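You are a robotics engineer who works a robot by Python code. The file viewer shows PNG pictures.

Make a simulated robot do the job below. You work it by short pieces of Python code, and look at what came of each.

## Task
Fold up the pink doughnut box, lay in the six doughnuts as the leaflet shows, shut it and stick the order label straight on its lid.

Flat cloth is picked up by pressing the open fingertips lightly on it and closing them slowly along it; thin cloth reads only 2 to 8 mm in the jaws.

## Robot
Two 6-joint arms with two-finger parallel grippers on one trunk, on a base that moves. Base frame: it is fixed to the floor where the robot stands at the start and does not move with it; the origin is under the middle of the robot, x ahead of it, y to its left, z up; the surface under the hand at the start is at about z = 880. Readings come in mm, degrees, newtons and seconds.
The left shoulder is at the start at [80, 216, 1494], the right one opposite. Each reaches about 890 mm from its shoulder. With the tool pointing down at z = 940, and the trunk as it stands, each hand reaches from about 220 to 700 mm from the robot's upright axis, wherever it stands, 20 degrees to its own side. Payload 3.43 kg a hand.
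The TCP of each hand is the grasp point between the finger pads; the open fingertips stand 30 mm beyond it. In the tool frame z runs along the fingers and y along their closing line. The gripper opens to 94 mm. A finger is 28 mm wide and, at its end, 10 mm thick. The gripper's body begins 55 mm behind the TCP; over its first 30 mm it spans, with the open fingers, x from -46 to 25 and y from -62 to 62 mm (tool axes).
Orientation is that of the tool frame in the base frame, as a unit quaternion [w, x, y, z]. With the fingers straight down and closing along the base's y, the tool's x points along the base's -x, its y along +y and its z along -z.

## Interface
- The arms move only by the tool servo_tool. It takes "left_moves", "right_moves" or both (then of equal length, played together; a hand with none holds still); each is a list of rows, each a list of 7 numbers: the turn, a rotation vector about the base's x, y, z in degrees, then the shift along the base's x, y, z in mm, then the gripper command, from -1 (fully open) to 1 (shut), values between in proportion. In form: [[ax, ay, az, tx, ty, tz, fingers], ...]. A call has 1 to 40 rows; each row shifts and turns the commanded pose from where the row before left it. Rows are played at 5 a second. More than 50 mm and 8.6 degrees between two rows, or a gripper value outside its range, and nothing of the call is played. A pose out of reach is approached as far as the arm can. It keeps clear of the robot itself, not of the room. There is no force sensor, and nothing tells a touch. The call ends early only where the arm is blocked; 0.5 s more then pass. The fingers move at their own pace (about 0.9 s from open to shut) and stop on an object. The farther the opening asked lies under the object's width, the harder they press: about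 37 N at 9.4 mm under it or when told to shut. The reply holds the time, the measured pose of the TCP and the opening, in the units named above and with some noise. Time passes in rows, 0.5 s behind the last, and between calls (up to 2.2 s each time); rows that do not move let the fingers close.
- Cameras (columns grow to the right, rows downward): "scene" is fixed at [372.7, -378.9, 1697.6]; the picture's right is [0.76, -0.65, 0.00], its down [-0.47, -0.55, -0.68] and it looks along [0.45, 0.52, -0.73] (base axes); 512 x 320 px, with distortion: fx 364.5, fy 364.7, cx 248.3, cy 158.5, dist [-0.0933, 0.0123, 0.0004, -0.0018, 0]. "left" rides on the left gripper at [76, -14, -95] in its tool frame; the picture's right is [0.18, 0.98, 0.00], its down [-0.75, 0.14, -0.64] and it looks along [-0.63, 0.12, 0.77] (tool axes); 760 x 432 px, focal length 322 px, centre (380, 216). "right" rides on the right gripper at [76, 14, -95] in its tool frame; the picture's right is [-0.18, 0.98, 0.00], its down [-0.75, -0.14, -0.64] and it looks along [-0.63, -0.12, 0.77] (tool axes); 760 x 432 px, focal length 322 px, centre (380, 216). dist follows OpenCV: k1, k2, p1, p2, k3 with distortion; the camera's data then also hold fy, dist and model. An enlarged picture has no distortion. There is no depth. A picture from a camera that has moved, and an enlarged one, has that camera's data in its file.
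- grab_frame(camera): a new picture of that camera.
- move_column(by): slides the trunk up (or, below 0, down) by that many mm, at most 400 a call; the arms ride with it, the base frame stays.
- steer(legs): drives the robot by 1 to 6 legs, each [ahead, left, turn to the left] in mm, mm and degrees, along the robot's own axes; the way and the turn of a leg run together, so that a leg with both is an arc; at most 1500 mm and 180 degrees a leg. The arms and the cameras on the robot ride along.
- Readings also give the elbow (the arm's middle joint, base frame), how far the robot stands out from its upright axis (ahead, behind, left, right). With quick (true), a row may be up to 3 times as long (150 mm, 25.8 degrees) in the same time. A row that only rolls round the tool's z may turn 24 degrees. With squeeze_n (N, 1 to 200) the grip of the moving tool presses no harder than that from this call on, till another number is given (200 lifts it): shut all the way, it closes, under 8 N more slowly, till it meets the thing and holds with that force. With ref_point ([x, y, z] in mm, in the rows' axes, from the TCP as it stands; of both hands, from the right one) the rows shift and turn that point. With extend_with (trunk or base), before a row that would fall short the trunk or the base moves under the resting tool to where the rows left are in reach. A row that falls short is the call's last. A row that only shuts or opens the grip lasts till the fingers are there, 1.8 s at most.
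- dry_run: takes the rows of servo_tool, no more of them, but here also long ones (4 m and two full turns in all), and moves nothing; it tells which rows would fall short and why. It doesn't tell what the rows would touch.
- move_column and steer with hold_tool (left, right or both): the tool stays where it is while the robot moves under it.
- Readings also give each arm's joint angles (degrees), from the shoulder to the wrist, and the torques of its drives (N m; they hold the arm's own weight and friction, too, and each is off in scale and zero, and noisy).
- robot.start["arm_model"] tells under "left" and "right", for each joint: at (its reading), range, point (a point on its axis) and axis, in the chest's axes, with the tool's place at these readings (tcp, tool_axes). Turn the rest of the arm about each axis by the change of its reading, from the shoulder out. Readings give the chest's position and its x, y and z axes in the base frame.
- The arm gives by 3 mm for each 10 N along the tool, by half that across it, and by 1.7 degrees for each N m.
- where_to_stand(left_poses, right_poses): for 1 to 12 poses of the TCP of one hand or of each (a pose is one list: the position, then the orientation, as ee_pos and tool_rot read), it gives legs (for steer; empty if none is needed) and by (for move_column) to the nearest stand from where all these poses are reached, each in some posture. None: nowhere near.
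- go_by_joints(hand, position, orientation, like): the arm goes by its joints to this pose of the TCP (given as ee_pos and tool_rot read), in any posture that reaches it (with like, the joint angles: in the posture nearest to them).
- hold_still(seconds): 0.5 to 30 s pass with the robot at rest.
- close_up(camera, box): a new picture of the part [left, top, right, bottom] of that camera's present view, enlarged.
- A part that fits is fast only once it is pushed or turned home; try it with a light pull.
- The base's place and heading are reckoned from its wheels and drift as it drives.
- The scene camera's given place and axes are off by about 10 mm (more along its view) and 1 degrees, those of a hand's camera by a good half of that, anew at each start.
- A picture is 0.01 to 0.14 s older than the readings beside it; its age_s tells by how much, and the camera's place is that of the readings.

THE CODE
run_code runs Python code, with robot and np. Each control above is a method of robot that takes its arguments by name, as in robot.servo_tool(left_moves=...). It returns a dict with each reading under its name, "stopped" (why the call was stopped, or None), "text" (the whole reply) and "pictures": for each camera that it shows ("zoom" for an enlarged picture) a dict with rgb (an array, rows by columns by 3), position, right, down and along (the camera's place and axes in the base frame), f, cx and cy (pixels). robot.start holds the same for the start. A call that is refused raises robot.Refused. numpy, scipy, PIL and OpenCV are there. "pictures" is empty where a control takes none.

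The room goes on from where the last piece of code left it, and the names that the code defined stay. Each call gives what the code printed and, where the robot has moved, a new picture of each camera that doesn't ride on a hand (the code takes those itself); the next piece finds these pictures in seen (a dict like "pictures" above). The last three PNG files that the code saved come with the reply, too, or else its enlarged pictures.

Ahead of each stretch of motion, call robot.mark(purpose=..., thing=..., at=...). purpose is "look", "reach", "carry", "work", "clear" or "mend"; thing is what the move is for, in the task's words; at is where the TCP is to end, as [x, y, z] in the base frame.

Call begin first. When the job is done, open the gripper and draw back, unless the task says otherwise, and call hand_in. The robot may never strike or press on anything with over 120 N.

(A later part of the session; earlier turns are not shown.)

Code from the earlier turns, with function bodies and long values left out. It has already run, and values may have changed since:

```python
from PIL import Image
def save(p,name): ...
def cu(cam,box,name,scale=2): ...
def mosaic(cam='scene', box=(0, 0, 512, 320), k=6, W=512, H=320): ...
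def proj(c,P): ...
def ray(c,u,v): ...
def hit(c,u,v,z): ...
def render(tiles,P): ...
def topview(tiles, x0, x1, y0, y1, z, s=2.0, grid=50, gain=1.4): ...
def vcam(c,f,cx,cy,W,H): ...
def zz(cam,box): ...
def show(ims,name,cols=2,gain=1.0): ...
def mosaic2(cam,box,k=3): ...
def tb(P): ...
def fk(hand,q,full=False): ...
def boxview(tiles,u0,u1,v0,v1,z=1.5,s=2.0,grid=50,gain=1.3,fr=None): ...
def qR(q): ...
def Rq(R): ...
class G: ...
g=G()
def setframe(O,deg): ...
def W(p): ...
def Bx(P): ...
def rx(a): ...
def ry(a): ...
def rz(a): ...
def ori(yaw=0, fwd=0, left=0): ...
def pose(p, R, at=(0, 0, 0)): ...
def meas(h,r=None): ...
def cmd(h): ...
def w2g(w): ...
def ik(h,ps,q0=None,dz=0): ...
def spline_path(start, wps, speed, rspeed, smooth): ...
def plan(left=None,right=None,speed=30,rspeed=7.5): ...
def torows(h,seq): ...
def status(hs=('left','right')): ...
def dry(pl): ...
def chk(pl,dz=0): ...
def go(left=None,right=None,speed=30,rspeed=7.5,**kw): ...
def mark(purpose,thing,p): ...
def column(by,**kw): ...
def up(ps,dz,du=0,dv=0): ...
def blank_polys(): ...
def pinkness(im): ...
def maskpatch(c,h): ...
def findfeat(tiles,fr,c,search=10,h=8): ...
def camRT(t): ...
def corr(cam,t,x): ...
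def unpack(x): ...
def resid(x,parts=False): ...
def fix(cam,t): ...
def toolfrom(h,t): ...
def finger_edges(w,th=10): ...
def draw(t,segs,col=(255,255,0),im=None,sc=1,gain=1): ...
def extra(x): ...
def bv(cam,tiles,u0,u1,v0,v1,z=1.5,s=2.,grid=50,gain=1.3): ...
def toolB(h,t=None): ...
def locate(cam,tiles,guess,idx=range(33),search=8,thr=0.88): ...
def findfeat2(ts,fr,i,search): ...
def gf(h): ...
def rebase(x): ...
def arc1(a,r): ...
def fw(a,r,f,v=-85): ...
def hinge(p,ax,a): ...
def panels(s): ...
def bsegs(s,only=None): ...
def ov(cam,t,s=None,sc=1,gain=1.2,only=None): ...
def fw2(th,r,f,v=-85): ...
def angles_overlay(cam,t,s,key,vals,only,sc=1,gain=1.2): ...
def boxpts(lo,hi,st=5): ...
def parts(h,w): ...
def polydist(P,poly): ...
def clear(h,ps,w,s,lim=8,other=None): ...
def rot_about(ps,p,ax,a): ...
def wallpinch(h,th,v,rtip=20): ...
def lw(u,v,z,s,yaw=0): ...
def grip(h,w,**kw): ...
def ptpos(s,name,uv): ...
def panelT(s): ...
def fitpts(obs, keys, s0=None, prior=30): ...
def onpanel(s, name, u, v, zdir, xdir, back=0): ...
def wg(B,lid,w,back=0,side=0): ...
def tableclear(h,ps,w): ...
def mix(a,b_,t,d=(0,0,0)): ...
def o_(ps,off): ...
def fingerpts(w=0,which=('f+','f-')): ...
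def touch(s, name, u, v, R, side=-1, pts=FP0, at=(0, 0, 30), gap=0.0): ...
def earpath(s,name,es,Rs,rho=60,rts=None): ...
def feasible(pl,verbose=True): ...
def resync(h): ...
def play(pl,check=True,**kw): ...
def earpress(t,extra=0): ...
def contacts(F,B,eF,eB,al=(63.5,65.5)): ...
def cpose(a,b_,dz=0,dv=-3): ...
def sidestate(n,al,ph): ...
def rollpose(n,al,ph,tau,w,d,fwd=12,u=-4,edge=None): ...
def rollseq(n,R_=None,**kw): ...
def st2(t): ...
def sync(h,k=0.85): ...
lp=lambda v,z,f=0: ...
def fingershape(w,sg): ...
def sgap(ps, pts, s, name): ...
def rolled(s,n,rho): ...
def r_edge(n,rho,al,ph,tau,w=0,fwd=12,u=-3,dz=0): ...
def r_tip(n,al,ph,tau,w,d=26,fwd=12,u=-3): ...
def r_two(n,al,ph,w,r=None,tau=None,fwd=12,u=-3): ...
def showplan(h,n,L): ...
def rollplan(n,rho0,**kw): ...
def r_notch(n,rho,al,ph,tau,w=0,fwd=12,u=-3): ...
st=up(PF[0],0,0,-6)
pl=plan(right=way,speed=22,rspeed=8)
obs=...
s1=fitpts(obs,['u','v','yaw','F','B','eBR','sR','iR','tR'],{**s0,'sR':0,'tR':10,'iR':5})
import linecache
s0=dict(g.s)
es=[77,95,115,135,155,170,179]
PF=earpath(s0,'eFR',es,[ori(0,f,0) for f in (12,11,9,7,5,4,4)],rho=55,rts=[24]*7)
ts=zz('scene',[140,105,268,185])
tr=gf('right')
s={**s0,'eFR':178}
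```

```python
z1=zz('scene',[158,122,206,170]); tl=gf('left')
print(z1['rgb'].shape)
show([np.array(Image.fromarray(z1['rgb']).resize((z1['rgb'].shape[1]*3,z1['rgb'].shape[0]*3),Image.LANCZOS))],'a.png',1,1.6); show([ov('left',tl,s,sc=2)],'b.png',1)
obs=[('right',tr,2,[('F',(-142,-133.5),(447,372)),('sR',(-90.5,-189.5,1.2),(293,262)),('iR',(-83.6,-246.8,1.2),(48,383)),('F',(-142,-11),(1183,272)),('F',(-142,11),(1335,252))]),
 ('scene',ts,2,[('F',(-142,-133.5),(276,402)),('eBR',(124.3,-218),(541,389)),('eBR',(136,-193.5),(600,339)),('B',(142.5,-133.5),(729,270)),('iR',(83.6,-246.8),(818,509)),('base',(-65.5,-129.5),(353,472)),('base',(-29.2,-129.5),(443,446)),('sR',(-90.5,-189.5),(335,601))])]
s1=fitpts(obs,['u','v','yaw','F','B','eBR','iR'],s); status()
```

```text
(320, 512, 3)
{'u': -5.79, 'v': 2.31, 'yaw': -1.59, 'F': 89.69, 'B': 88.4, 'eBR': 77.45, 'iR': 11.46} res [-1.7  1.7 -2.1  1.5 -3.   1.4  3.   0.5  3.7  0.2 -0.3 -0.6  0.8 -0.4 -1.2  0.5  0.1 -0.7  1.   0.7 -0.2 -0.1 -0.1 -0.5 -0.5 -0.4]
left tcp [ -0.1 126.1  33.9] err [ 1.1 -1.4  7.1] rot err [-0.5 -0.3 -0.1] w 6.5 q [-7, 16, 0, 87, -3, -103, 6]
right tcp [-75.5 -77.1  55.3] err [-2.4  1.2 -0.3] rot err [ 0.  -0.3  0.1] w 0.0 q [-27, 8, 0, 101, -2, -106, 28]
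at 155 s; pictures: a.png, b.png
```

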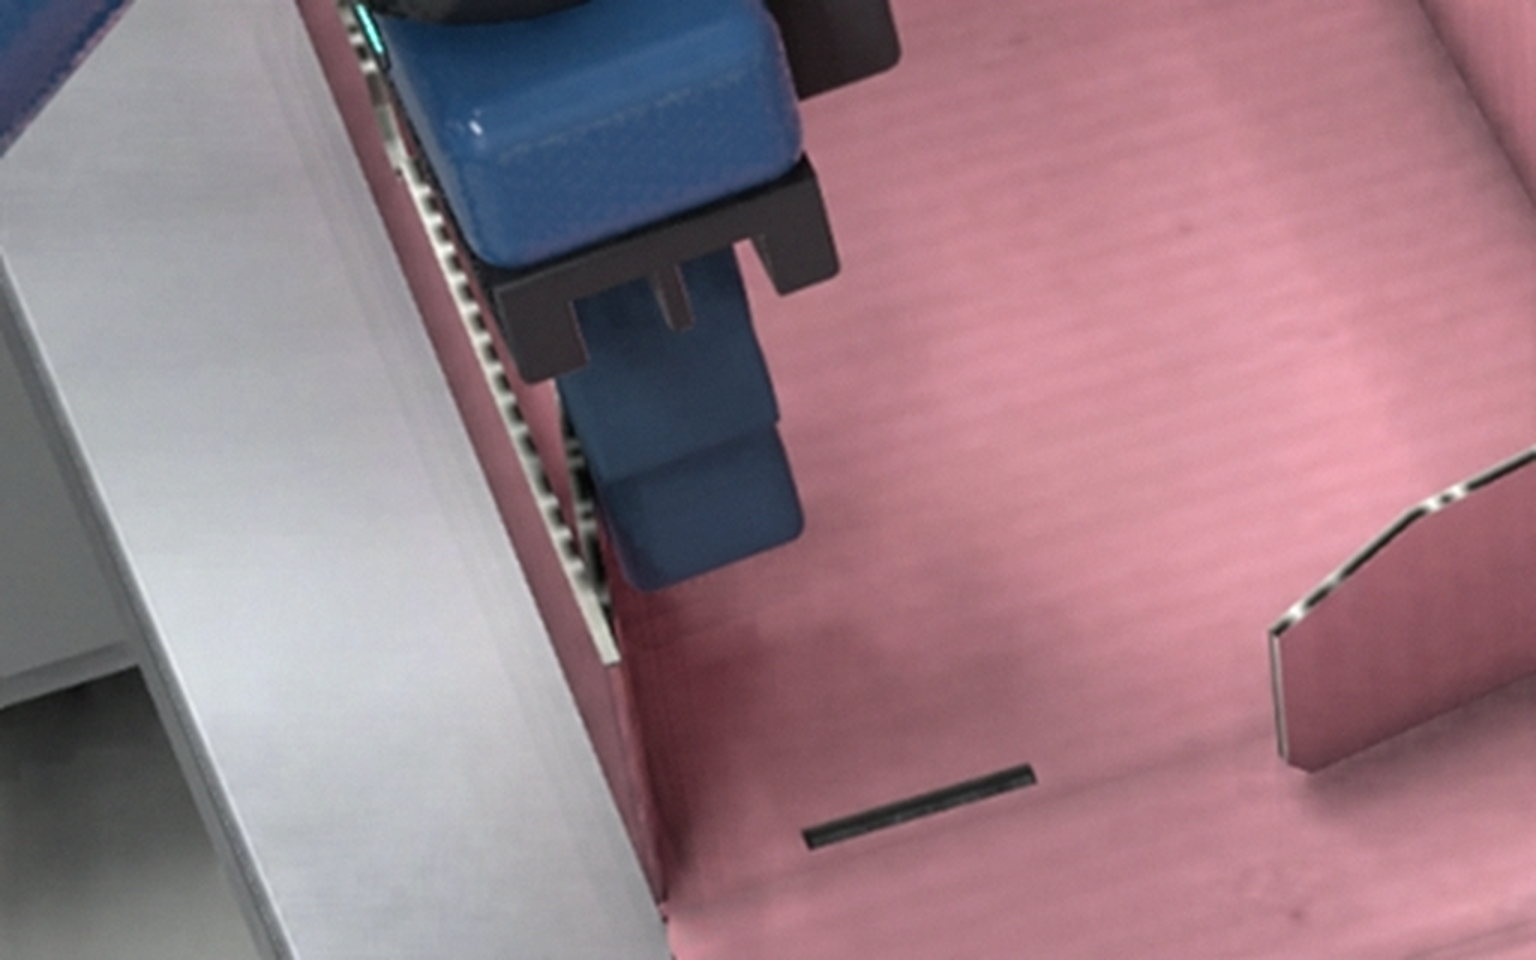

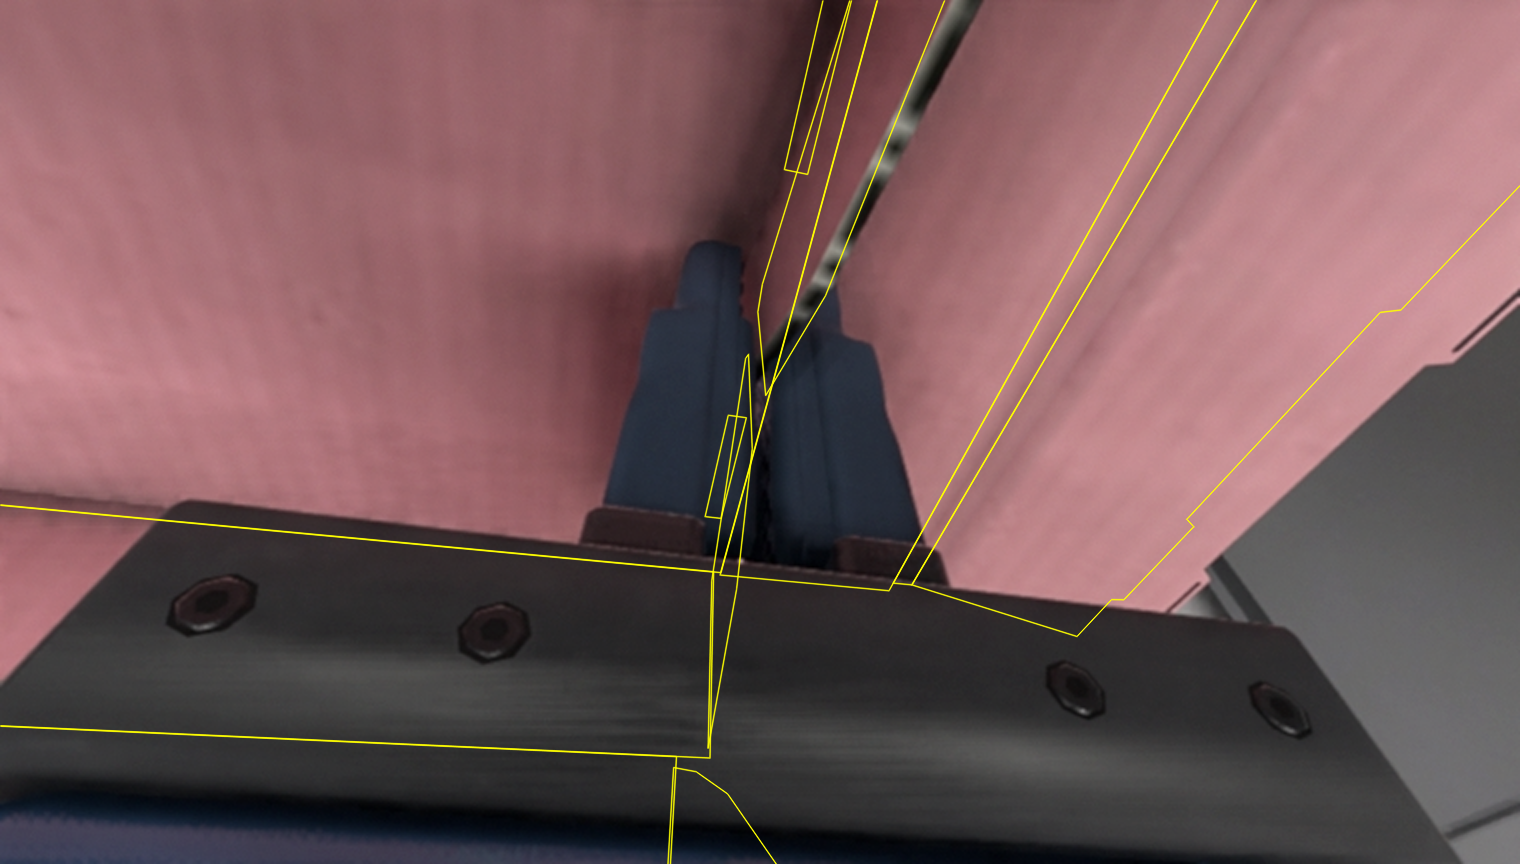

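```python
c=cmd('right'); l=cmd('left')
mark('work','pink doughnut box: front right ear',up(c,0,-7)[0])
play({'left':[(up(l,-4),g.w['left']),(up(l,-4),g.w['left']),(up(l,-4),g.w['left'])],'right':[(c,0),(up(c,0,-3.5,0.5),0),(up(c,0,-7,1),0)]}); status()
z1=zz('scene',[158,122,206,170])
show([np.array(Image.fromarray(z1['rgb']).resize((z1['rgb'].shape[1]*3,z1['rgb'].shape[0]*3),Image.LANCZOS))],'a.png',1,1.6)
```

```text
left tcp [ -2.1 126.6  33.6] err [-0.9 -0.9 10.8] rot err [-0.6 -0.1 -0.2] w 6.5 q [-7, 16, 0, 86, -2, -103, 6]
right tcp [-83.1 -76.7  56.6] err [-2.9  0.6  1. ] rot err [ 0.  -0.5 -0. ] w 0.0 q [-28, 8, 0, 102, -2, -106, 29]
at 156 s; pictures: scene, a.png
```

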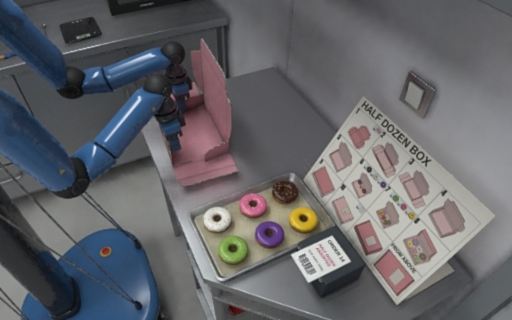

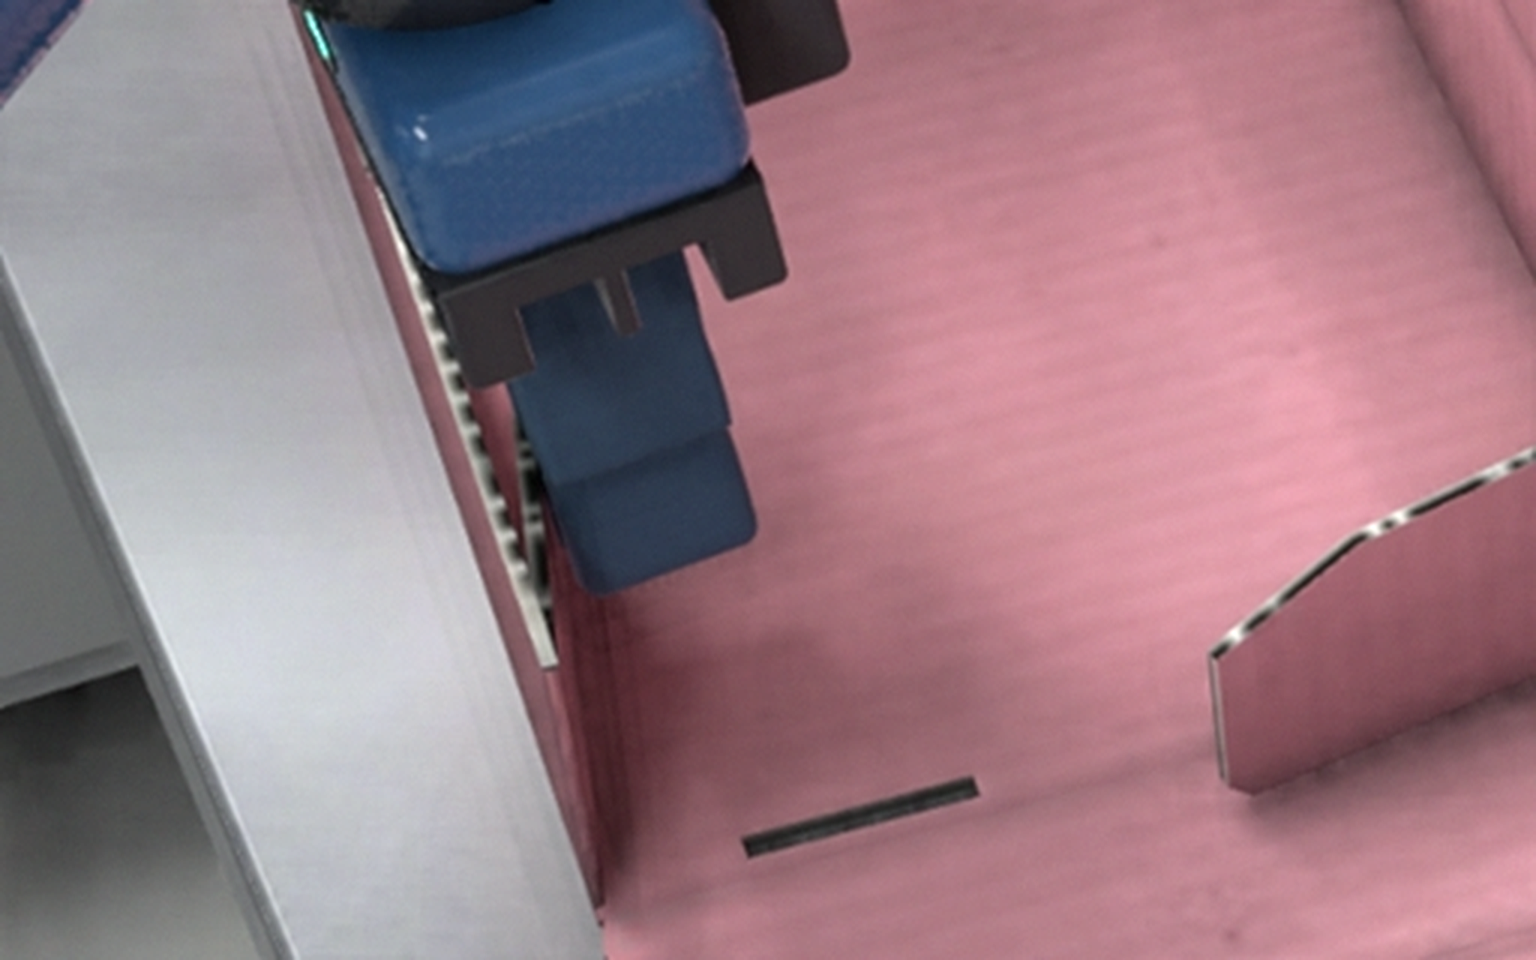

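```python
sA={**g.s,'u':-10,'v':2.5,'yaw':-3.9}
c=cmd('right')
RB=[ori(0,f,0) for f in (14,16,19,23,27,29,29)]
PB=earpath(sA,'eBR',[78,95,115,135,155,165,171],RB,rho=55,rts=[22]*7)
stB=up(PB[0],0,0,-7)
way=[(up(c,10,14,0),0),(pose([-45,-88,64],ori(0,8,0),(0,0,30)),0),(pose([0,-140,66],ori(0,13,0),(0,0,30)),0),(up(stB,36),0)]
pl=plan(right=way,speed=26,rspeed=8); feasible(pl)
for ps,w in pl['right']: print((ps[0]+ps[1]@[0,0,30]).round(), clear('right',ps,w,{**sA,'eFR':86},8))
mark('reach','pink doughnut box: back right ear',stB[0])
play(pl); status()
ts=zz('scene',[140,105,268,185]); tr=gf('right')
s={**sA,'eFR':86}
show([ov('right',tr,s,sc=2)],'a.png',1); show([ov('scene',ts,s,sc=2)],'b.png',1)
```

```text
right 6 rows; ik err 0.0 margin 7 min [ -26   10    0  101   -4 -108   13] max [ -13   12    0  104   -2 -100   27]
[-59. -80.  43.] []
[-45. -88.  64.] []
[ -28. -108.   65.] []
[ -11. -128.   66.] []
[   5. -148.   65.] []
[  19. -170.   61.] []
left tcp [ -2.1 126.6  33.6] err [-0.9 -0.9 10.8] rot err [-0.6 -0.3 -0.2] w 6.5 q [-7, 16, 0, 86, -2, -103, 6]
right tcp [   7.3 -169.9   88.7] err [-4.5  0.1 -1.3] rot err [ 0.1 -0.1 -0.2] w 0.0 q [-12, 11, 0, 102, -3, -100, 13]
at 159 s; pictures: scene, a.png, b.png
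```

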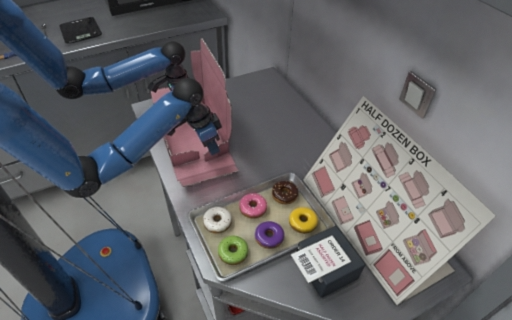

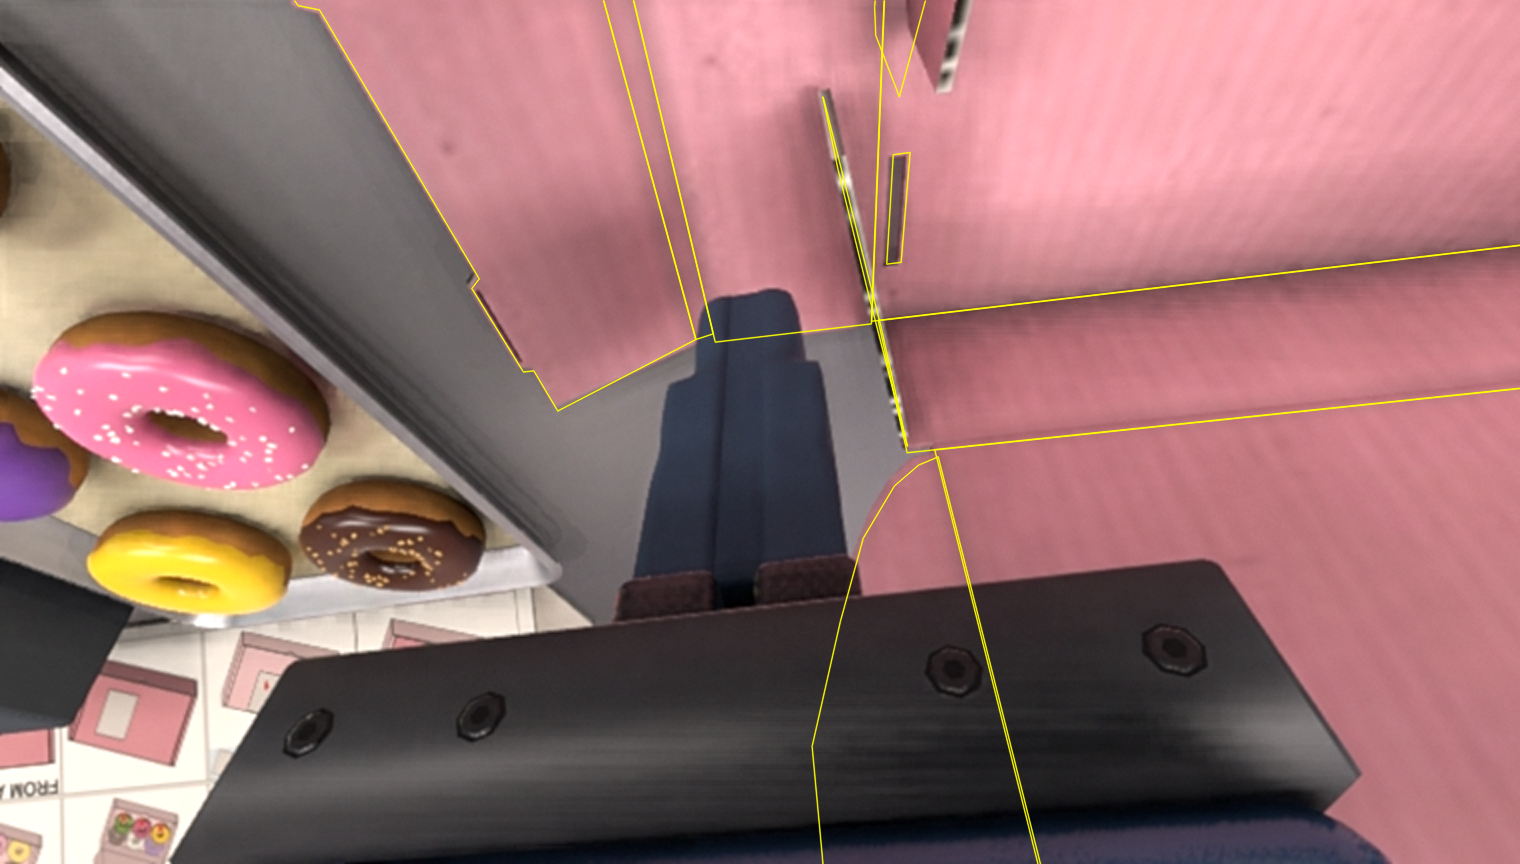

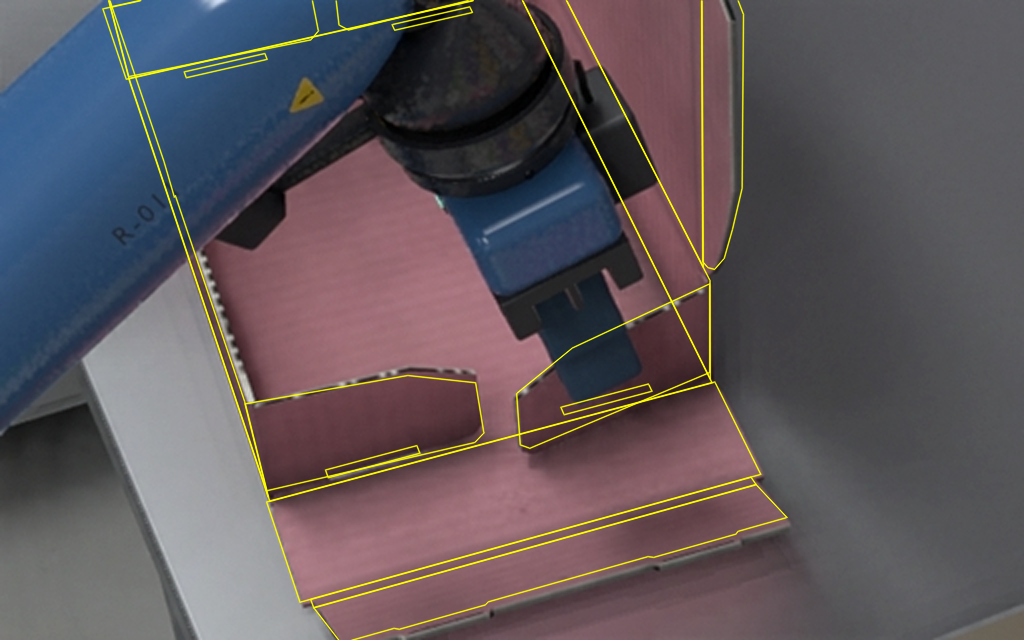

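```python
rebase([-10,2.5,-3.9]); g.s.update(eFR=93.5,tR=15,iR=15); s0=dict(g.s)
print(sync('right'))
es=[78,95,115,135,155,163,167]
PB=earpath(s0,'eBR',es,RB,rho=55,rts=[22]*7)
for p,e in zip(PB,es): print(e,(p[0]+p[1]@[0,0,30]).round(1),clear('right',p,0,{**s0,'eBR':e},10,other=('left',meas('left'),7)))
stB=up(PB[0],0,0,-6)
mark('work','pink doughnut box: back right ear',PB[-1][0])
go(right=[(up(stB,8),0,20)]+[(p,0,sp) for p,sp in zip(PB,(16,18,18,18,16,10,6))])
ts=zz('scene',[140,105,268,185]); tr=gf('right')
s={**s0,'eBR':167}
show([ov('right',tr,s,sc=2)],'a.png',1); show([ov('scene',ts,s,sc=2)],'b.png',1)
```

```text
[-4.9 -0.8 -1.3]
78 [  40.5 -164.3   24.8] ['f+~eBR 0', 'hands 165']
95 [  33.8 -145.1   25.1] ['f+~eBR 0', 'hands 147']
115 [  32.6 -126.    25.1] ['f+~eBR 0', 'hands 130']
135 [  38.9 -106.3   24.9] ['f+~eBR 0', 'f-~eBR 7', 'hands 113']
155 [ 51.8 -90.2  24.5] ['f+~eBR 0', 'f-~eBR 4', 'hands 98']
163 [ 59.  -85.   24.2] ['f+~eBR 0', 'f-~eBR 3', 'hands 93']
167 [ 62.9 -82.8  24.1] ['f+~eBR 0', 'f-~eBR 2', 'hands 90']
right tcp [ 48.1 -82.1  54.2] err [-0.3  0.7  3.8] rot err [-0.1 -0.2  0.1] w 0.0 q [-26, 11, 0, 92, -15, -78, 31]
at 161 s; pictures: scene, a.png, b.png
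```

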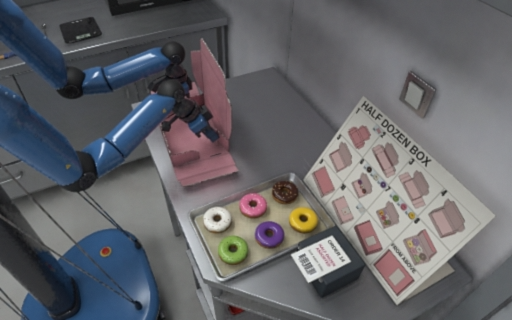

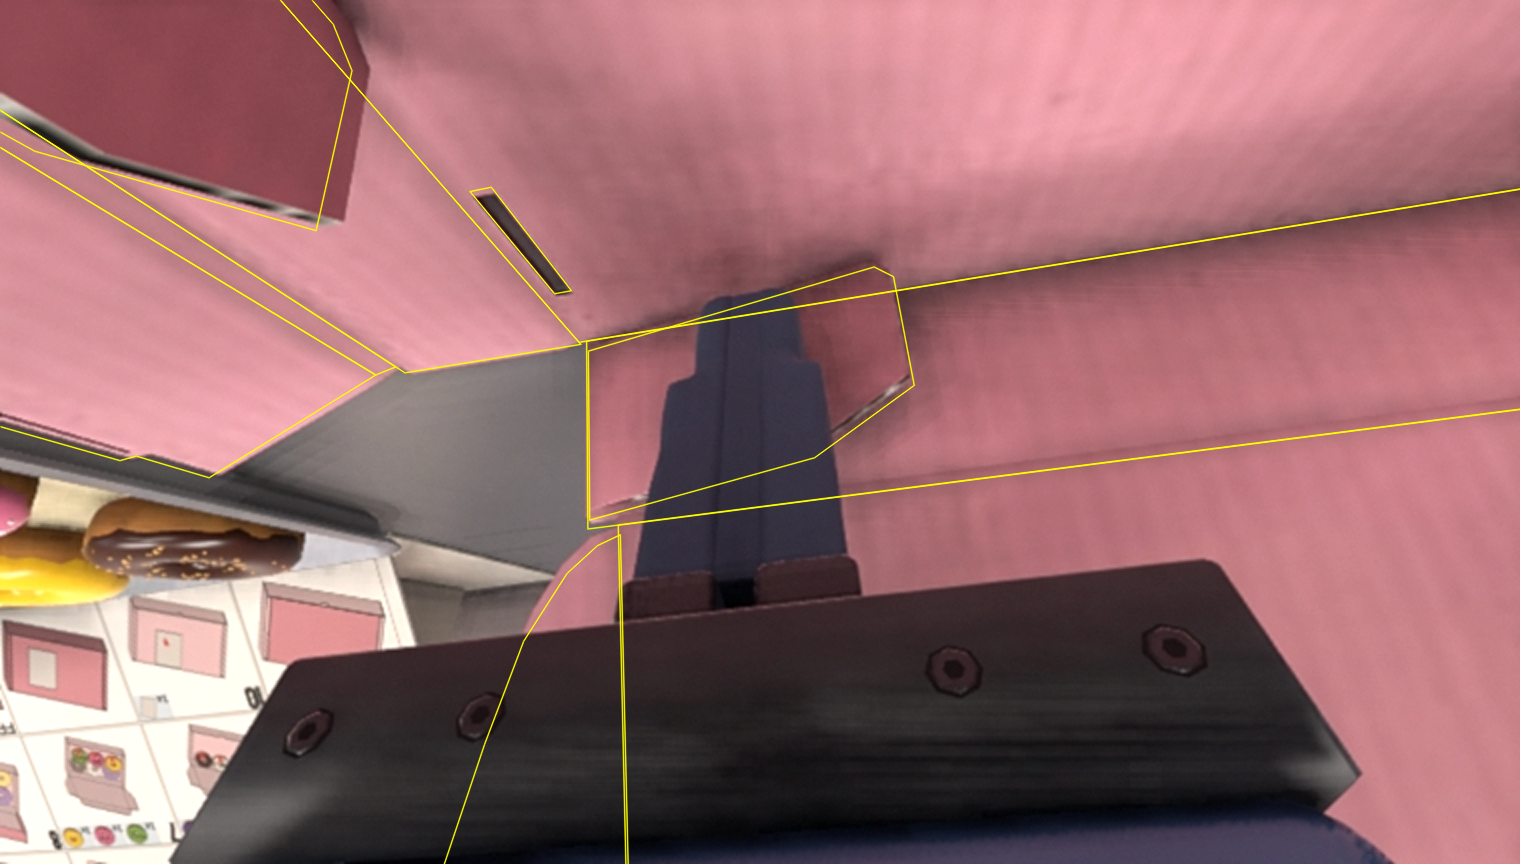

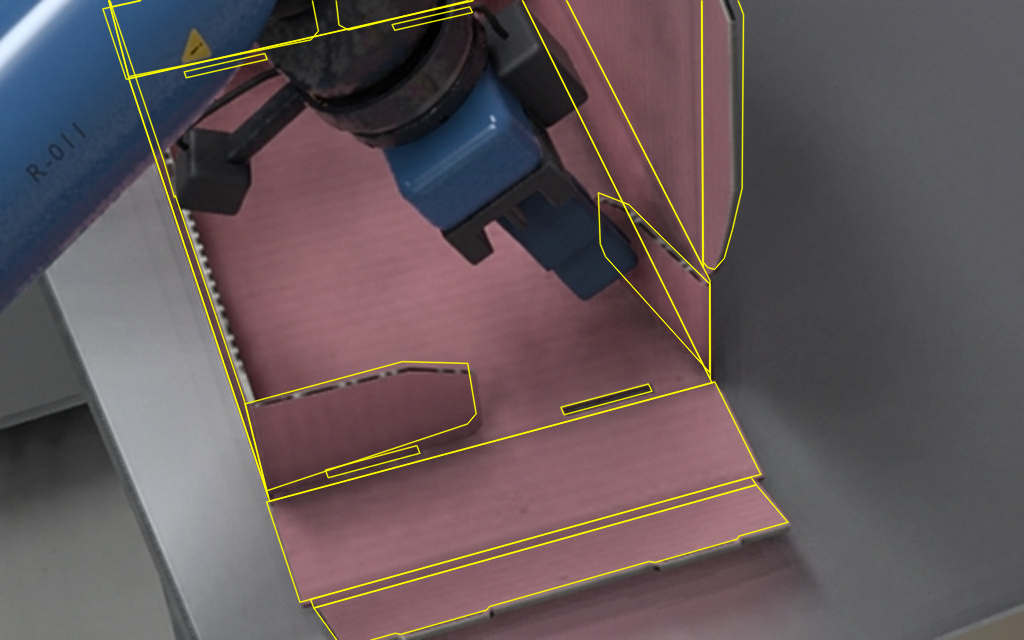

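```python
g.s.update(eBR=89,F=90,B=88.5)
print('frame in table',((g.O-g.TO)@g.TB).round(1),g.deg)
def r_back(n,al,ph,tau,zt,w=0,fwd=12,u=-3,off=0):
    sv=1 if n=='L' else -1; s=sidestate(n,al,ph); p=(panelT(s)['i'+n]@[u,sv*246.8,0,1])[:3]
    return pose(p,ori(0,fwd,-sv*tau),(0,-sv*(w/2+10+off),30-zt)),w,s
def rollplan2(n,ph0=30,**kw):
    A=[r_back(n,0,ph0,42,14,**kw),r_tip(n,12,ph0+9,46,0,d=37,**kw),r_tip(n,26,ph0+16,50,8,d=36,**kw),r_tip(n,39,53,54,22,d=35,**kw),r_tip(n,51,62,58,36,d=34,**kw)]
    B=[r_two(n,al,ph,40,r=45,**kw) for al,ph in((62,75),(71,82),(81,90),(89,98))]
    C=[r_two(n,90.5,ph,w,tau=t,**kw) for ph,w,t in((112,36,10),(126,32,5),(138,29,2),(147,29,0),(153,29,0),(156,29,0))]
    return A,B,C
A,B_,C=rollplan2('R')
showplan('right','R',A+B_+C)
show([ts],'a.png',1)
```

```text
frame in table [-0.9 41.2  0. ] -19.522792471677935
0 30 tau 42 0 P [-238.6   10.4] O [-238.6   10.4] [ 93.  43. -92.] 0.0 ['hands 304'] body z 32
12 39 tau 46 0 P [-223.6   35.2] O [-223.6   35.2] [ 96.  47. -94.] 0.0 ['hands 284'] body z 50
26 46 tau 50 8 P [-206.6   55.1] O [-211.8   49. ] [ 97.  51. -94.] 0.0 ['hands 265'] body z 61
39 53 tau 54 22 P [-186.7   68.2] O [-199.6   50.4] [ 97.  55. -93.] 0.0 ['hands 245'] body z 61
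51 62 tau 58 36 P [-164.9   74.8] O [-184.    44.3] [ 95.  58. -90.] 0.0 ['hands 223'] body z 55
62 75 tau 66 40 P [-142.8   76. ] O [-159.4   39.6] [ 90.  66. -87.] 0.0 ['hands 202'] body z 41
71 82 tau 50 40 P [-127.4   73.7] O [-152.9   42.9] [100.  50. -87.] 0.0 ['hands 185'] body z 66
81 90 tau 34 40 P [-111.9   67.6] O [-145.1   45.3] [106.  31. -90.] 0.0 ['hands 169'] body z 91
89 98 tau 18 40 P [-100.6   58.8] O [-138.5   46.2] [107.  14. -95.] 0.0 ['hands 158'] body z 109
90 112 tau 10 36 P [-101.6   50.5] O [-137.    44.2] [105.   5. -97.] 0.0 ['hands 144'] body z 115
90 126 tau 5 32 P [-104.9   43.5] O [-136.8   40.7] [103.  -0. -99.] 0.0 ['hands 139'] body z 115
90 138 tau 2 29 P [-109.   38.] O [-138.   37.] [102.  -3. -99.] 0.0 ['hands 137'] body z 113
90 147 tau 0 29 P [-109.7   31. ] O [-138.7   31. ] [100.  -5. -99.] 0.0 ['hands 131'] body z 109
90 153 tau 0 29 P [-109.8   22.7] O [-138.8   22.7] [ 99.  -5. -97.] 0.0 ['hands 130'] body z 101
90 156 tau 0 29 P [-109.8   17.5] O [-138.8   17.5] [ 98.  -5. -96.] 0.0 ['hands 130'] body z 95
at 161 s; pictures: a.png
```

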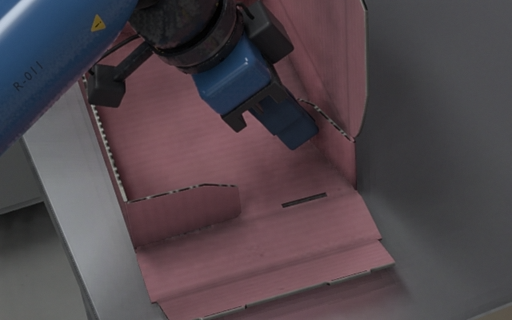

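```python
DN={'chocolate':(151,-331),'yellow':(149,-432),'pink':(51,-333),'purple':(47,-432),'white':(-54,-332),'green':(-54,-432)}
def trayclear(h,ps,w,skip=()):
    P=np.vstack([p@ps[1].T+ps[0] for k,p in parts(h,w).items()]); Q=(g.O+P@g.B.T-g.TO)@g.TB; o={}
    for k,c in DN.items():
        if k in skip: continue
        r=np.hypot(Q[:,0]-c[0],Q[:,1]-c[1]); o[k]=np.hypot(r-23,Q[:,2]-20).min()-17
    o['rim']=np.hypot(Q[:,1]+276,np.maximum(Q[:,2]-22,0)).min()-3
    k=min(o,key=o.get); return k,round(o[k])
A[0]=r_back('R',0,30,38,14,fwd=5); A[1]=r_tip('R',12,39,45,0,d=37,fwd=9)
c=cmd('right'); a0=A[0][0]
way=[(up(c,8,-14,-4),0),(pose([30,-92,64],ori(0,22,0),(0,0,30)),0),(pose([5,-200,66],ori(0,12,22),(0,0,30)),0),(up(a0,32,0,-20),0),(up(a0,8,0,-13),0,16),(up(a0,0,0,-5),0,10)]
pl=plan(right=way,speed=30,rspeed=8); feasible(pl)
for ps,w in pl['right']: print((ps[0]+ps[1]@[0,0,30]).round(), clear('right',ps,w,g.s,9),trayclear('right',ps,w))
show([ts],'a.png',1)
```

```text
right 11 rows; ik err 0.0 margin 11 min [ -26    5    0   91  -14 -104   -5] max [ 19  11   0 110  39 -85  30]
[ 42. -89.  43.] [] ('rim', 193)
[ 29. -97.  64.] [] ('rim', 198)
[  23. -124.   64.] [] ('rim', 169)
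[  16. -150.   64.] [] ('rim', 142)
[  10. -177.   65.] [] ('rim', 118)
[   5. -203.   65.] [] ('rim', 98)
[   2. -228.   54.] [] ('white', 70)
[  -1. -252.   45.] [] ('white', 43)
[  -2. -256.   31.] [] ('white', 26)
[  -2. -252.   17.] ['f+~iR 5'] ('white', 13)
[  -2. -245.   10.] ['f+~iR 4', 'f-~table 3'] ('white', 10)
at 161 s; pictures: a.png
```

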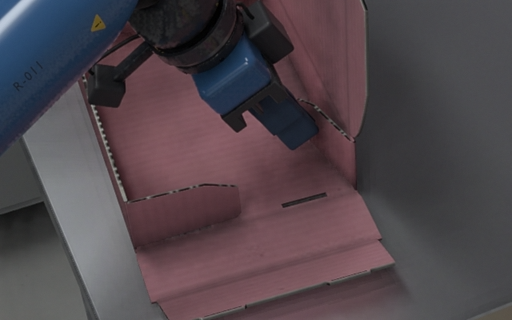

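```python
mark('reach','pink doughnut box: right side wall',a0[0])
go(right=way[:4],speed=30,rspeed=8)
ts=zz('scene',[140,105,268,185]); tr=gf('right')
show([ov('right',tr,g.s,sc=2)],'a.png',1); show([ov('scene',ts,g.s,sc=2)],'b.png',1)
for k,c in DN.items():
    P=g.TO+g.TB@[c[0],c[1],32]; print(k,(proj(fix('right',tr),P)*2).round())
```

```text
right tcp [  -4.  -279.2   68.7] err [ 0.4 -1.2  2.9] rot err [ 0.3 -0.1  0.1] w 0.0 q [20, 8, 0, 96, 40, -105, -3]
chocolate [626. 848.]
yellow [ 374. 1092.]
pink [471. 784.]
purple [  51. 1135.]
white [ 69. 592.]
green [-1006.  1274.]
at 163 s; pictures: scene, a.png, b.png
```

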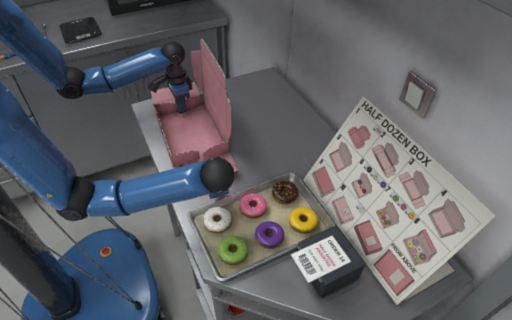

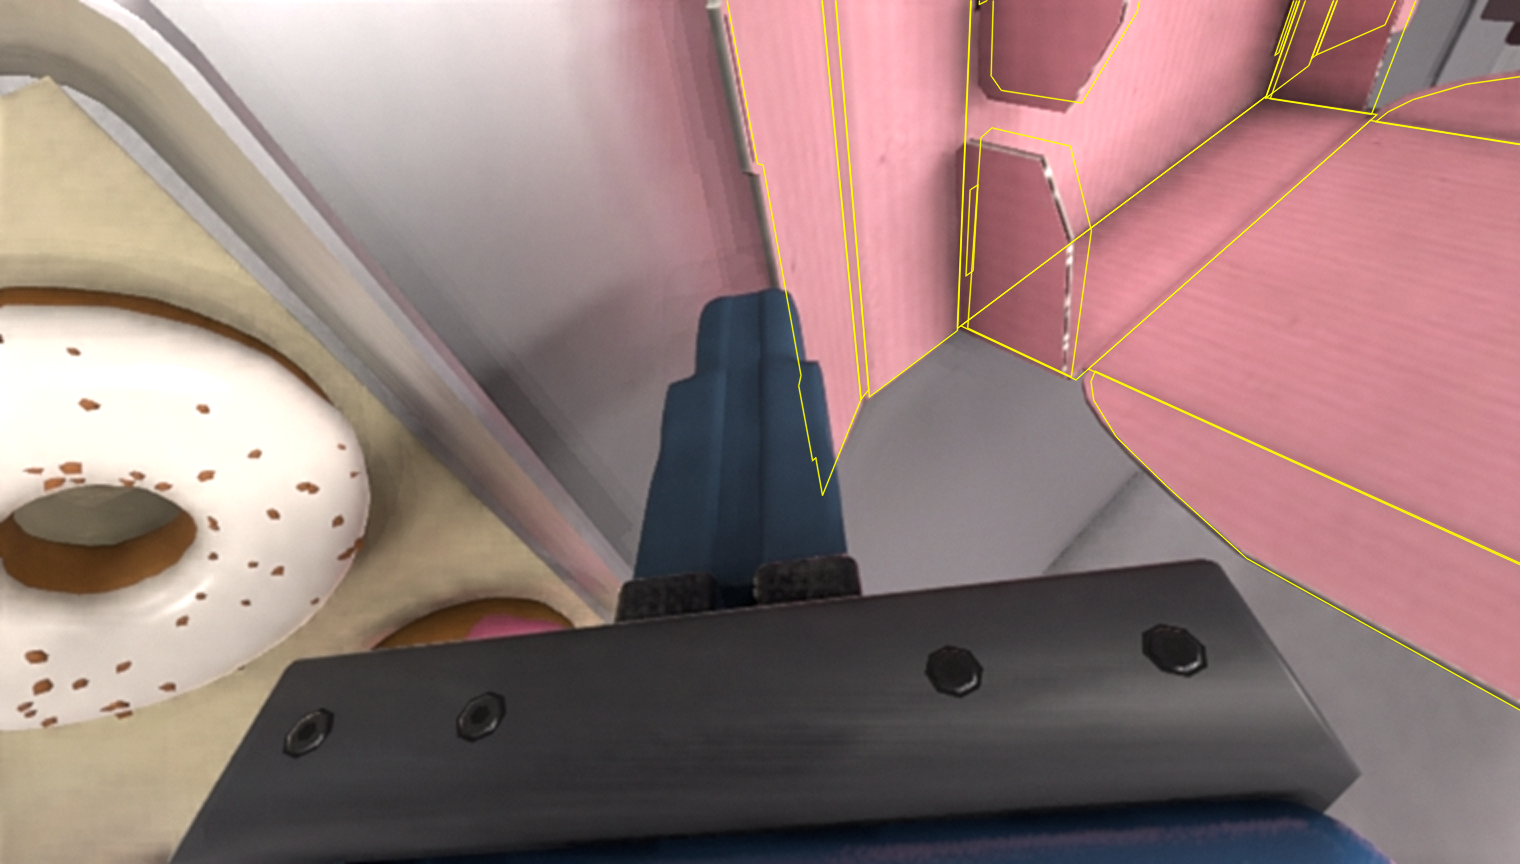

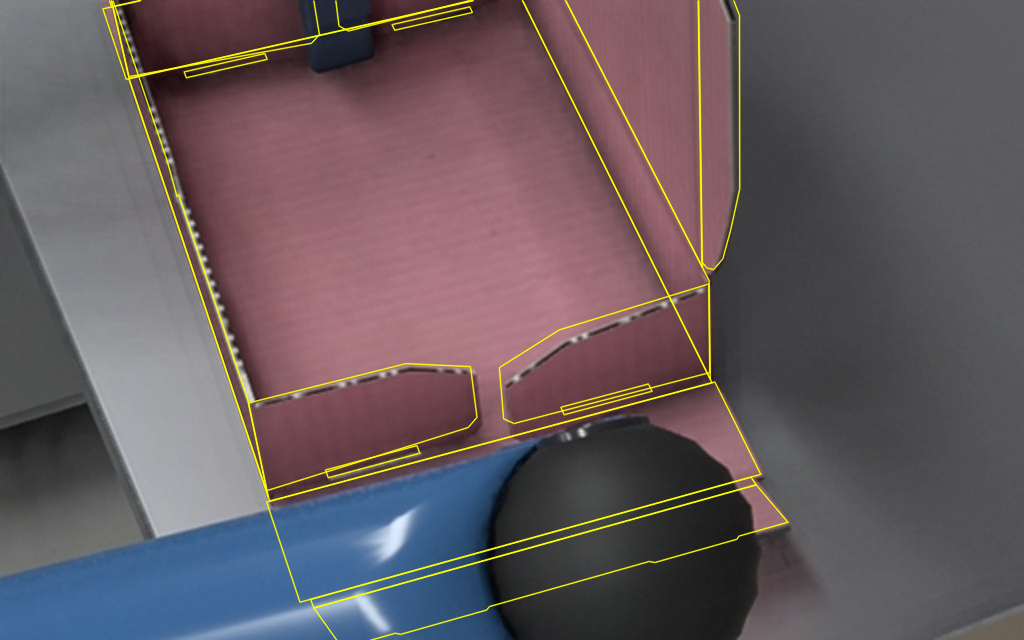

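```python
z1=zz('scene',[185,130,245,167.5]); z2=zz('right',[440,0,600,200])
def big(t,k): return np.array(Image.fromarray(t['rgb']).resize((t['rgb'].shape[1]*k,t['rgb'].shape[0]*k),Image.LANCZOS))
show([big(z1,3)],'a.png',1,1.6); show([big(z2,2)],'b.png',1,1.2); print(z2['rgb'].shape)
```

```text
(432, 760, 3)
at 163 s; pictures: a.png, b.png
```

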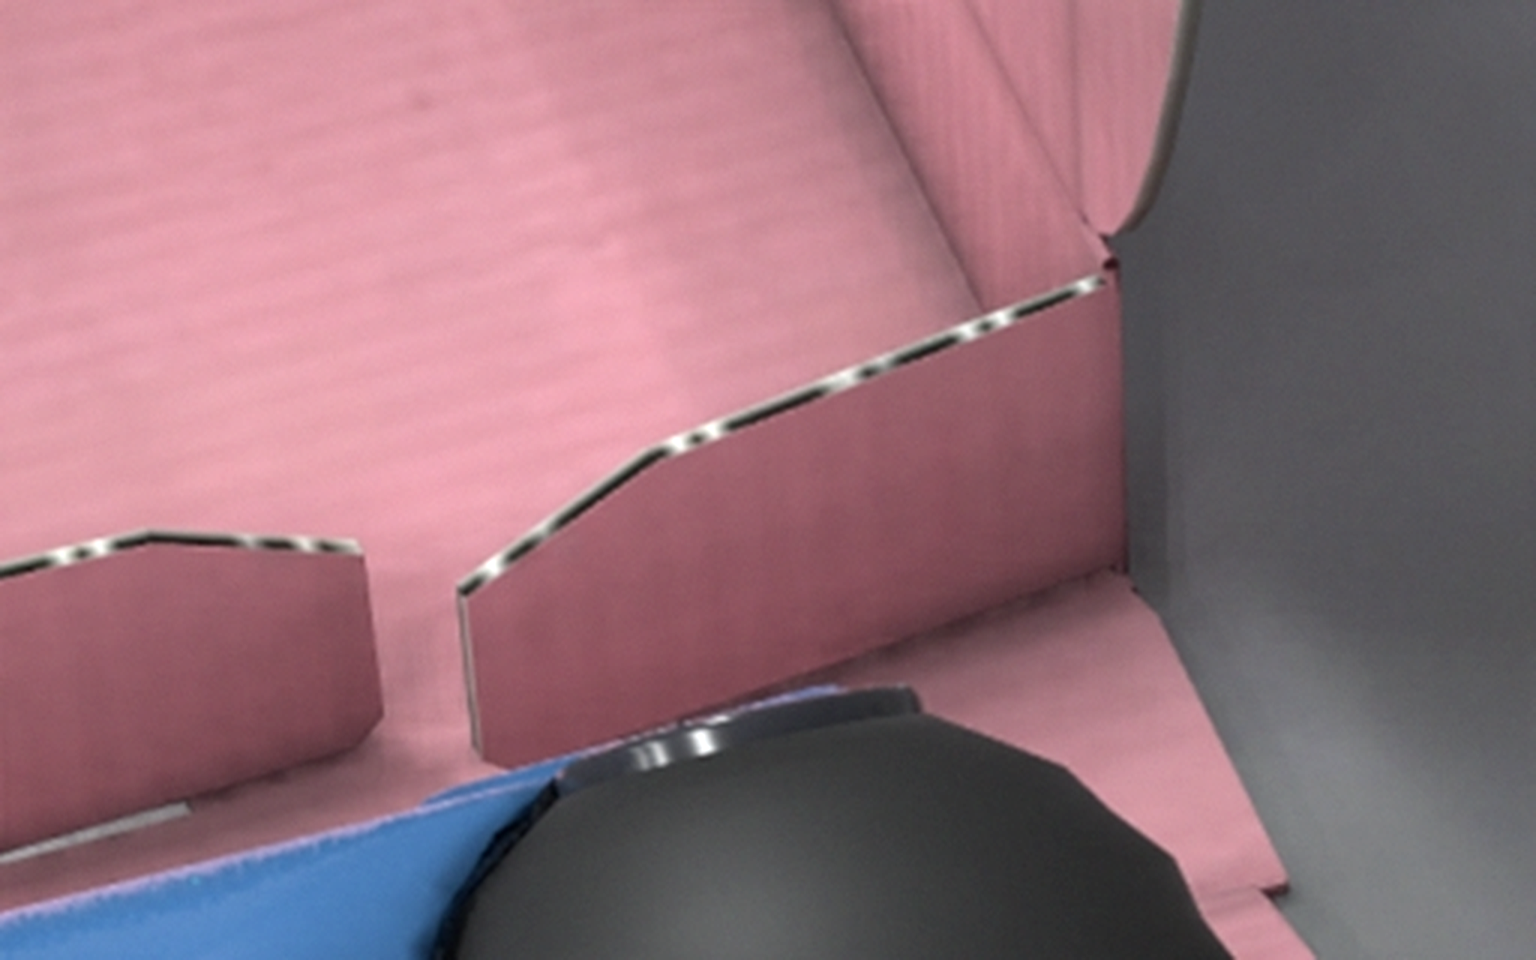

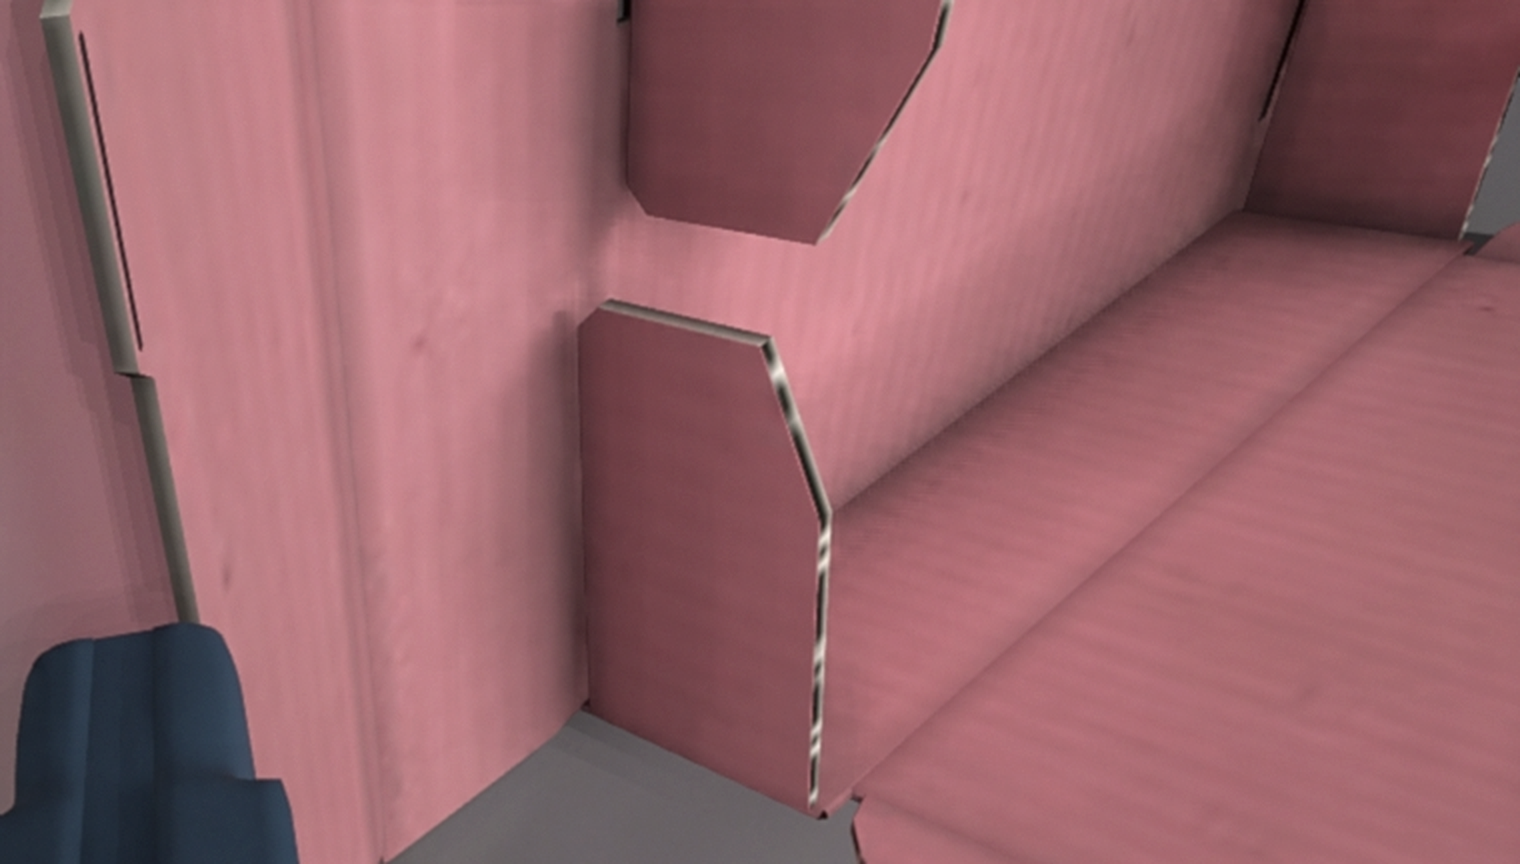

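```python
obs=[('right',z2,2,[('eBR',(124.3,-218),(766,341)),('eBR',(136,-193.5),(825,515)),('eBR',(96.5,-218),(606,303)),('eBR',(140.3,-133),(813,806)),('eBR',(92.5,-133),(586,706)),
  ('eFR',(-124.3,-218),(819,243)),('eFR',(-96.5,-218,-1.2),(648,214)),('eFR',(-136,-193.5),(938,47)),('iR',(-31.5,-249.5),(128,373)),('iR',(-63,-249.5),(56,14)),('sR',(90.5,-189.5),(383,858))]),
 ('scene',z1,3,[('eFR',(-124.3,-218),(360,547)),('eFR',(-136,-193.5),(148,536)),('eBR',(124.3,-218),(462,590)),('eBR',(136,-193.5),(652,455)),('eBR',(140.3,-133),(1106,279)),('sR',(90.5,-189.5),(1288,886)),('base',(-29.2,-129.5),(188,807))])]
s1=fitpts(obs,['u','v','yaw','z','F','B','eBR','eFR','iR'],g.s)
```

```text
{'u': 0.87, 'v': 0.34, 'yaw': 0.38, 'z': -3.06, 'F': 89.66, 'B': 89.44, 'eBR': 84.49, 'eFR': 92.11, 'iR': 14.1} res [ 0.3 -0.3  0.3 -0.6 -0.2 -0.4  0.3  0.3  1.6  0.3  0.7 -0.9  0.1 -0.2  0.1 -0.6  0.1 -0.2 -0.1 -0.4  0.1 -0.4  0.5  0.7  0.9  0.7  0.8  0.4  0.2  0.4  1.2
 -0.2  0.5 -0.1  0.7  0.4]
at 163 s; pictures: none, as the robot has not moved
```

```python
rebase([0.7,0.2,0.3]); g.s.update(F=89.6,B=89.4,eBR=84.5,eFR=92)
print(sync('right'))
A,B_,C=rollplan2('R',29); A[0]=r_back('R',0,29,38,14,fwd=5); A[1]=r_tip('R',12,38,45,0,d=37,fwd=9); a0=A[0][0]
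mark('work','pink doughnut box: right side wall',A[3][0][0])
go(right=[(up(a0,8,0,-14),0,16),(up(a0,0,0,-5),0,10),(up(a0,2,0,1),0,10)]+[(p,w,13) for p,w,s in A[1:4]],rspeed=5)
ts=zz('scene',[140,105,268,185]); tr=gf('right')
s=A[3][2]
show([ov('right',tr,s,sc=2)],'a.png',1); show([ov('scene',ts,s,sc=2)],'b.png',1)
```

```text
[ 0.9 -1.2  2.1]
right tcp [  -7.4 -215.6   75.3] err [ 1.4  1.3 -1.3] rot err [-0.2  0.  -0. ] w 21.7 q [17, 3, 0, 96, 55, -93, 0]
at 165 s; pictures: scene, a.png, b.png
```

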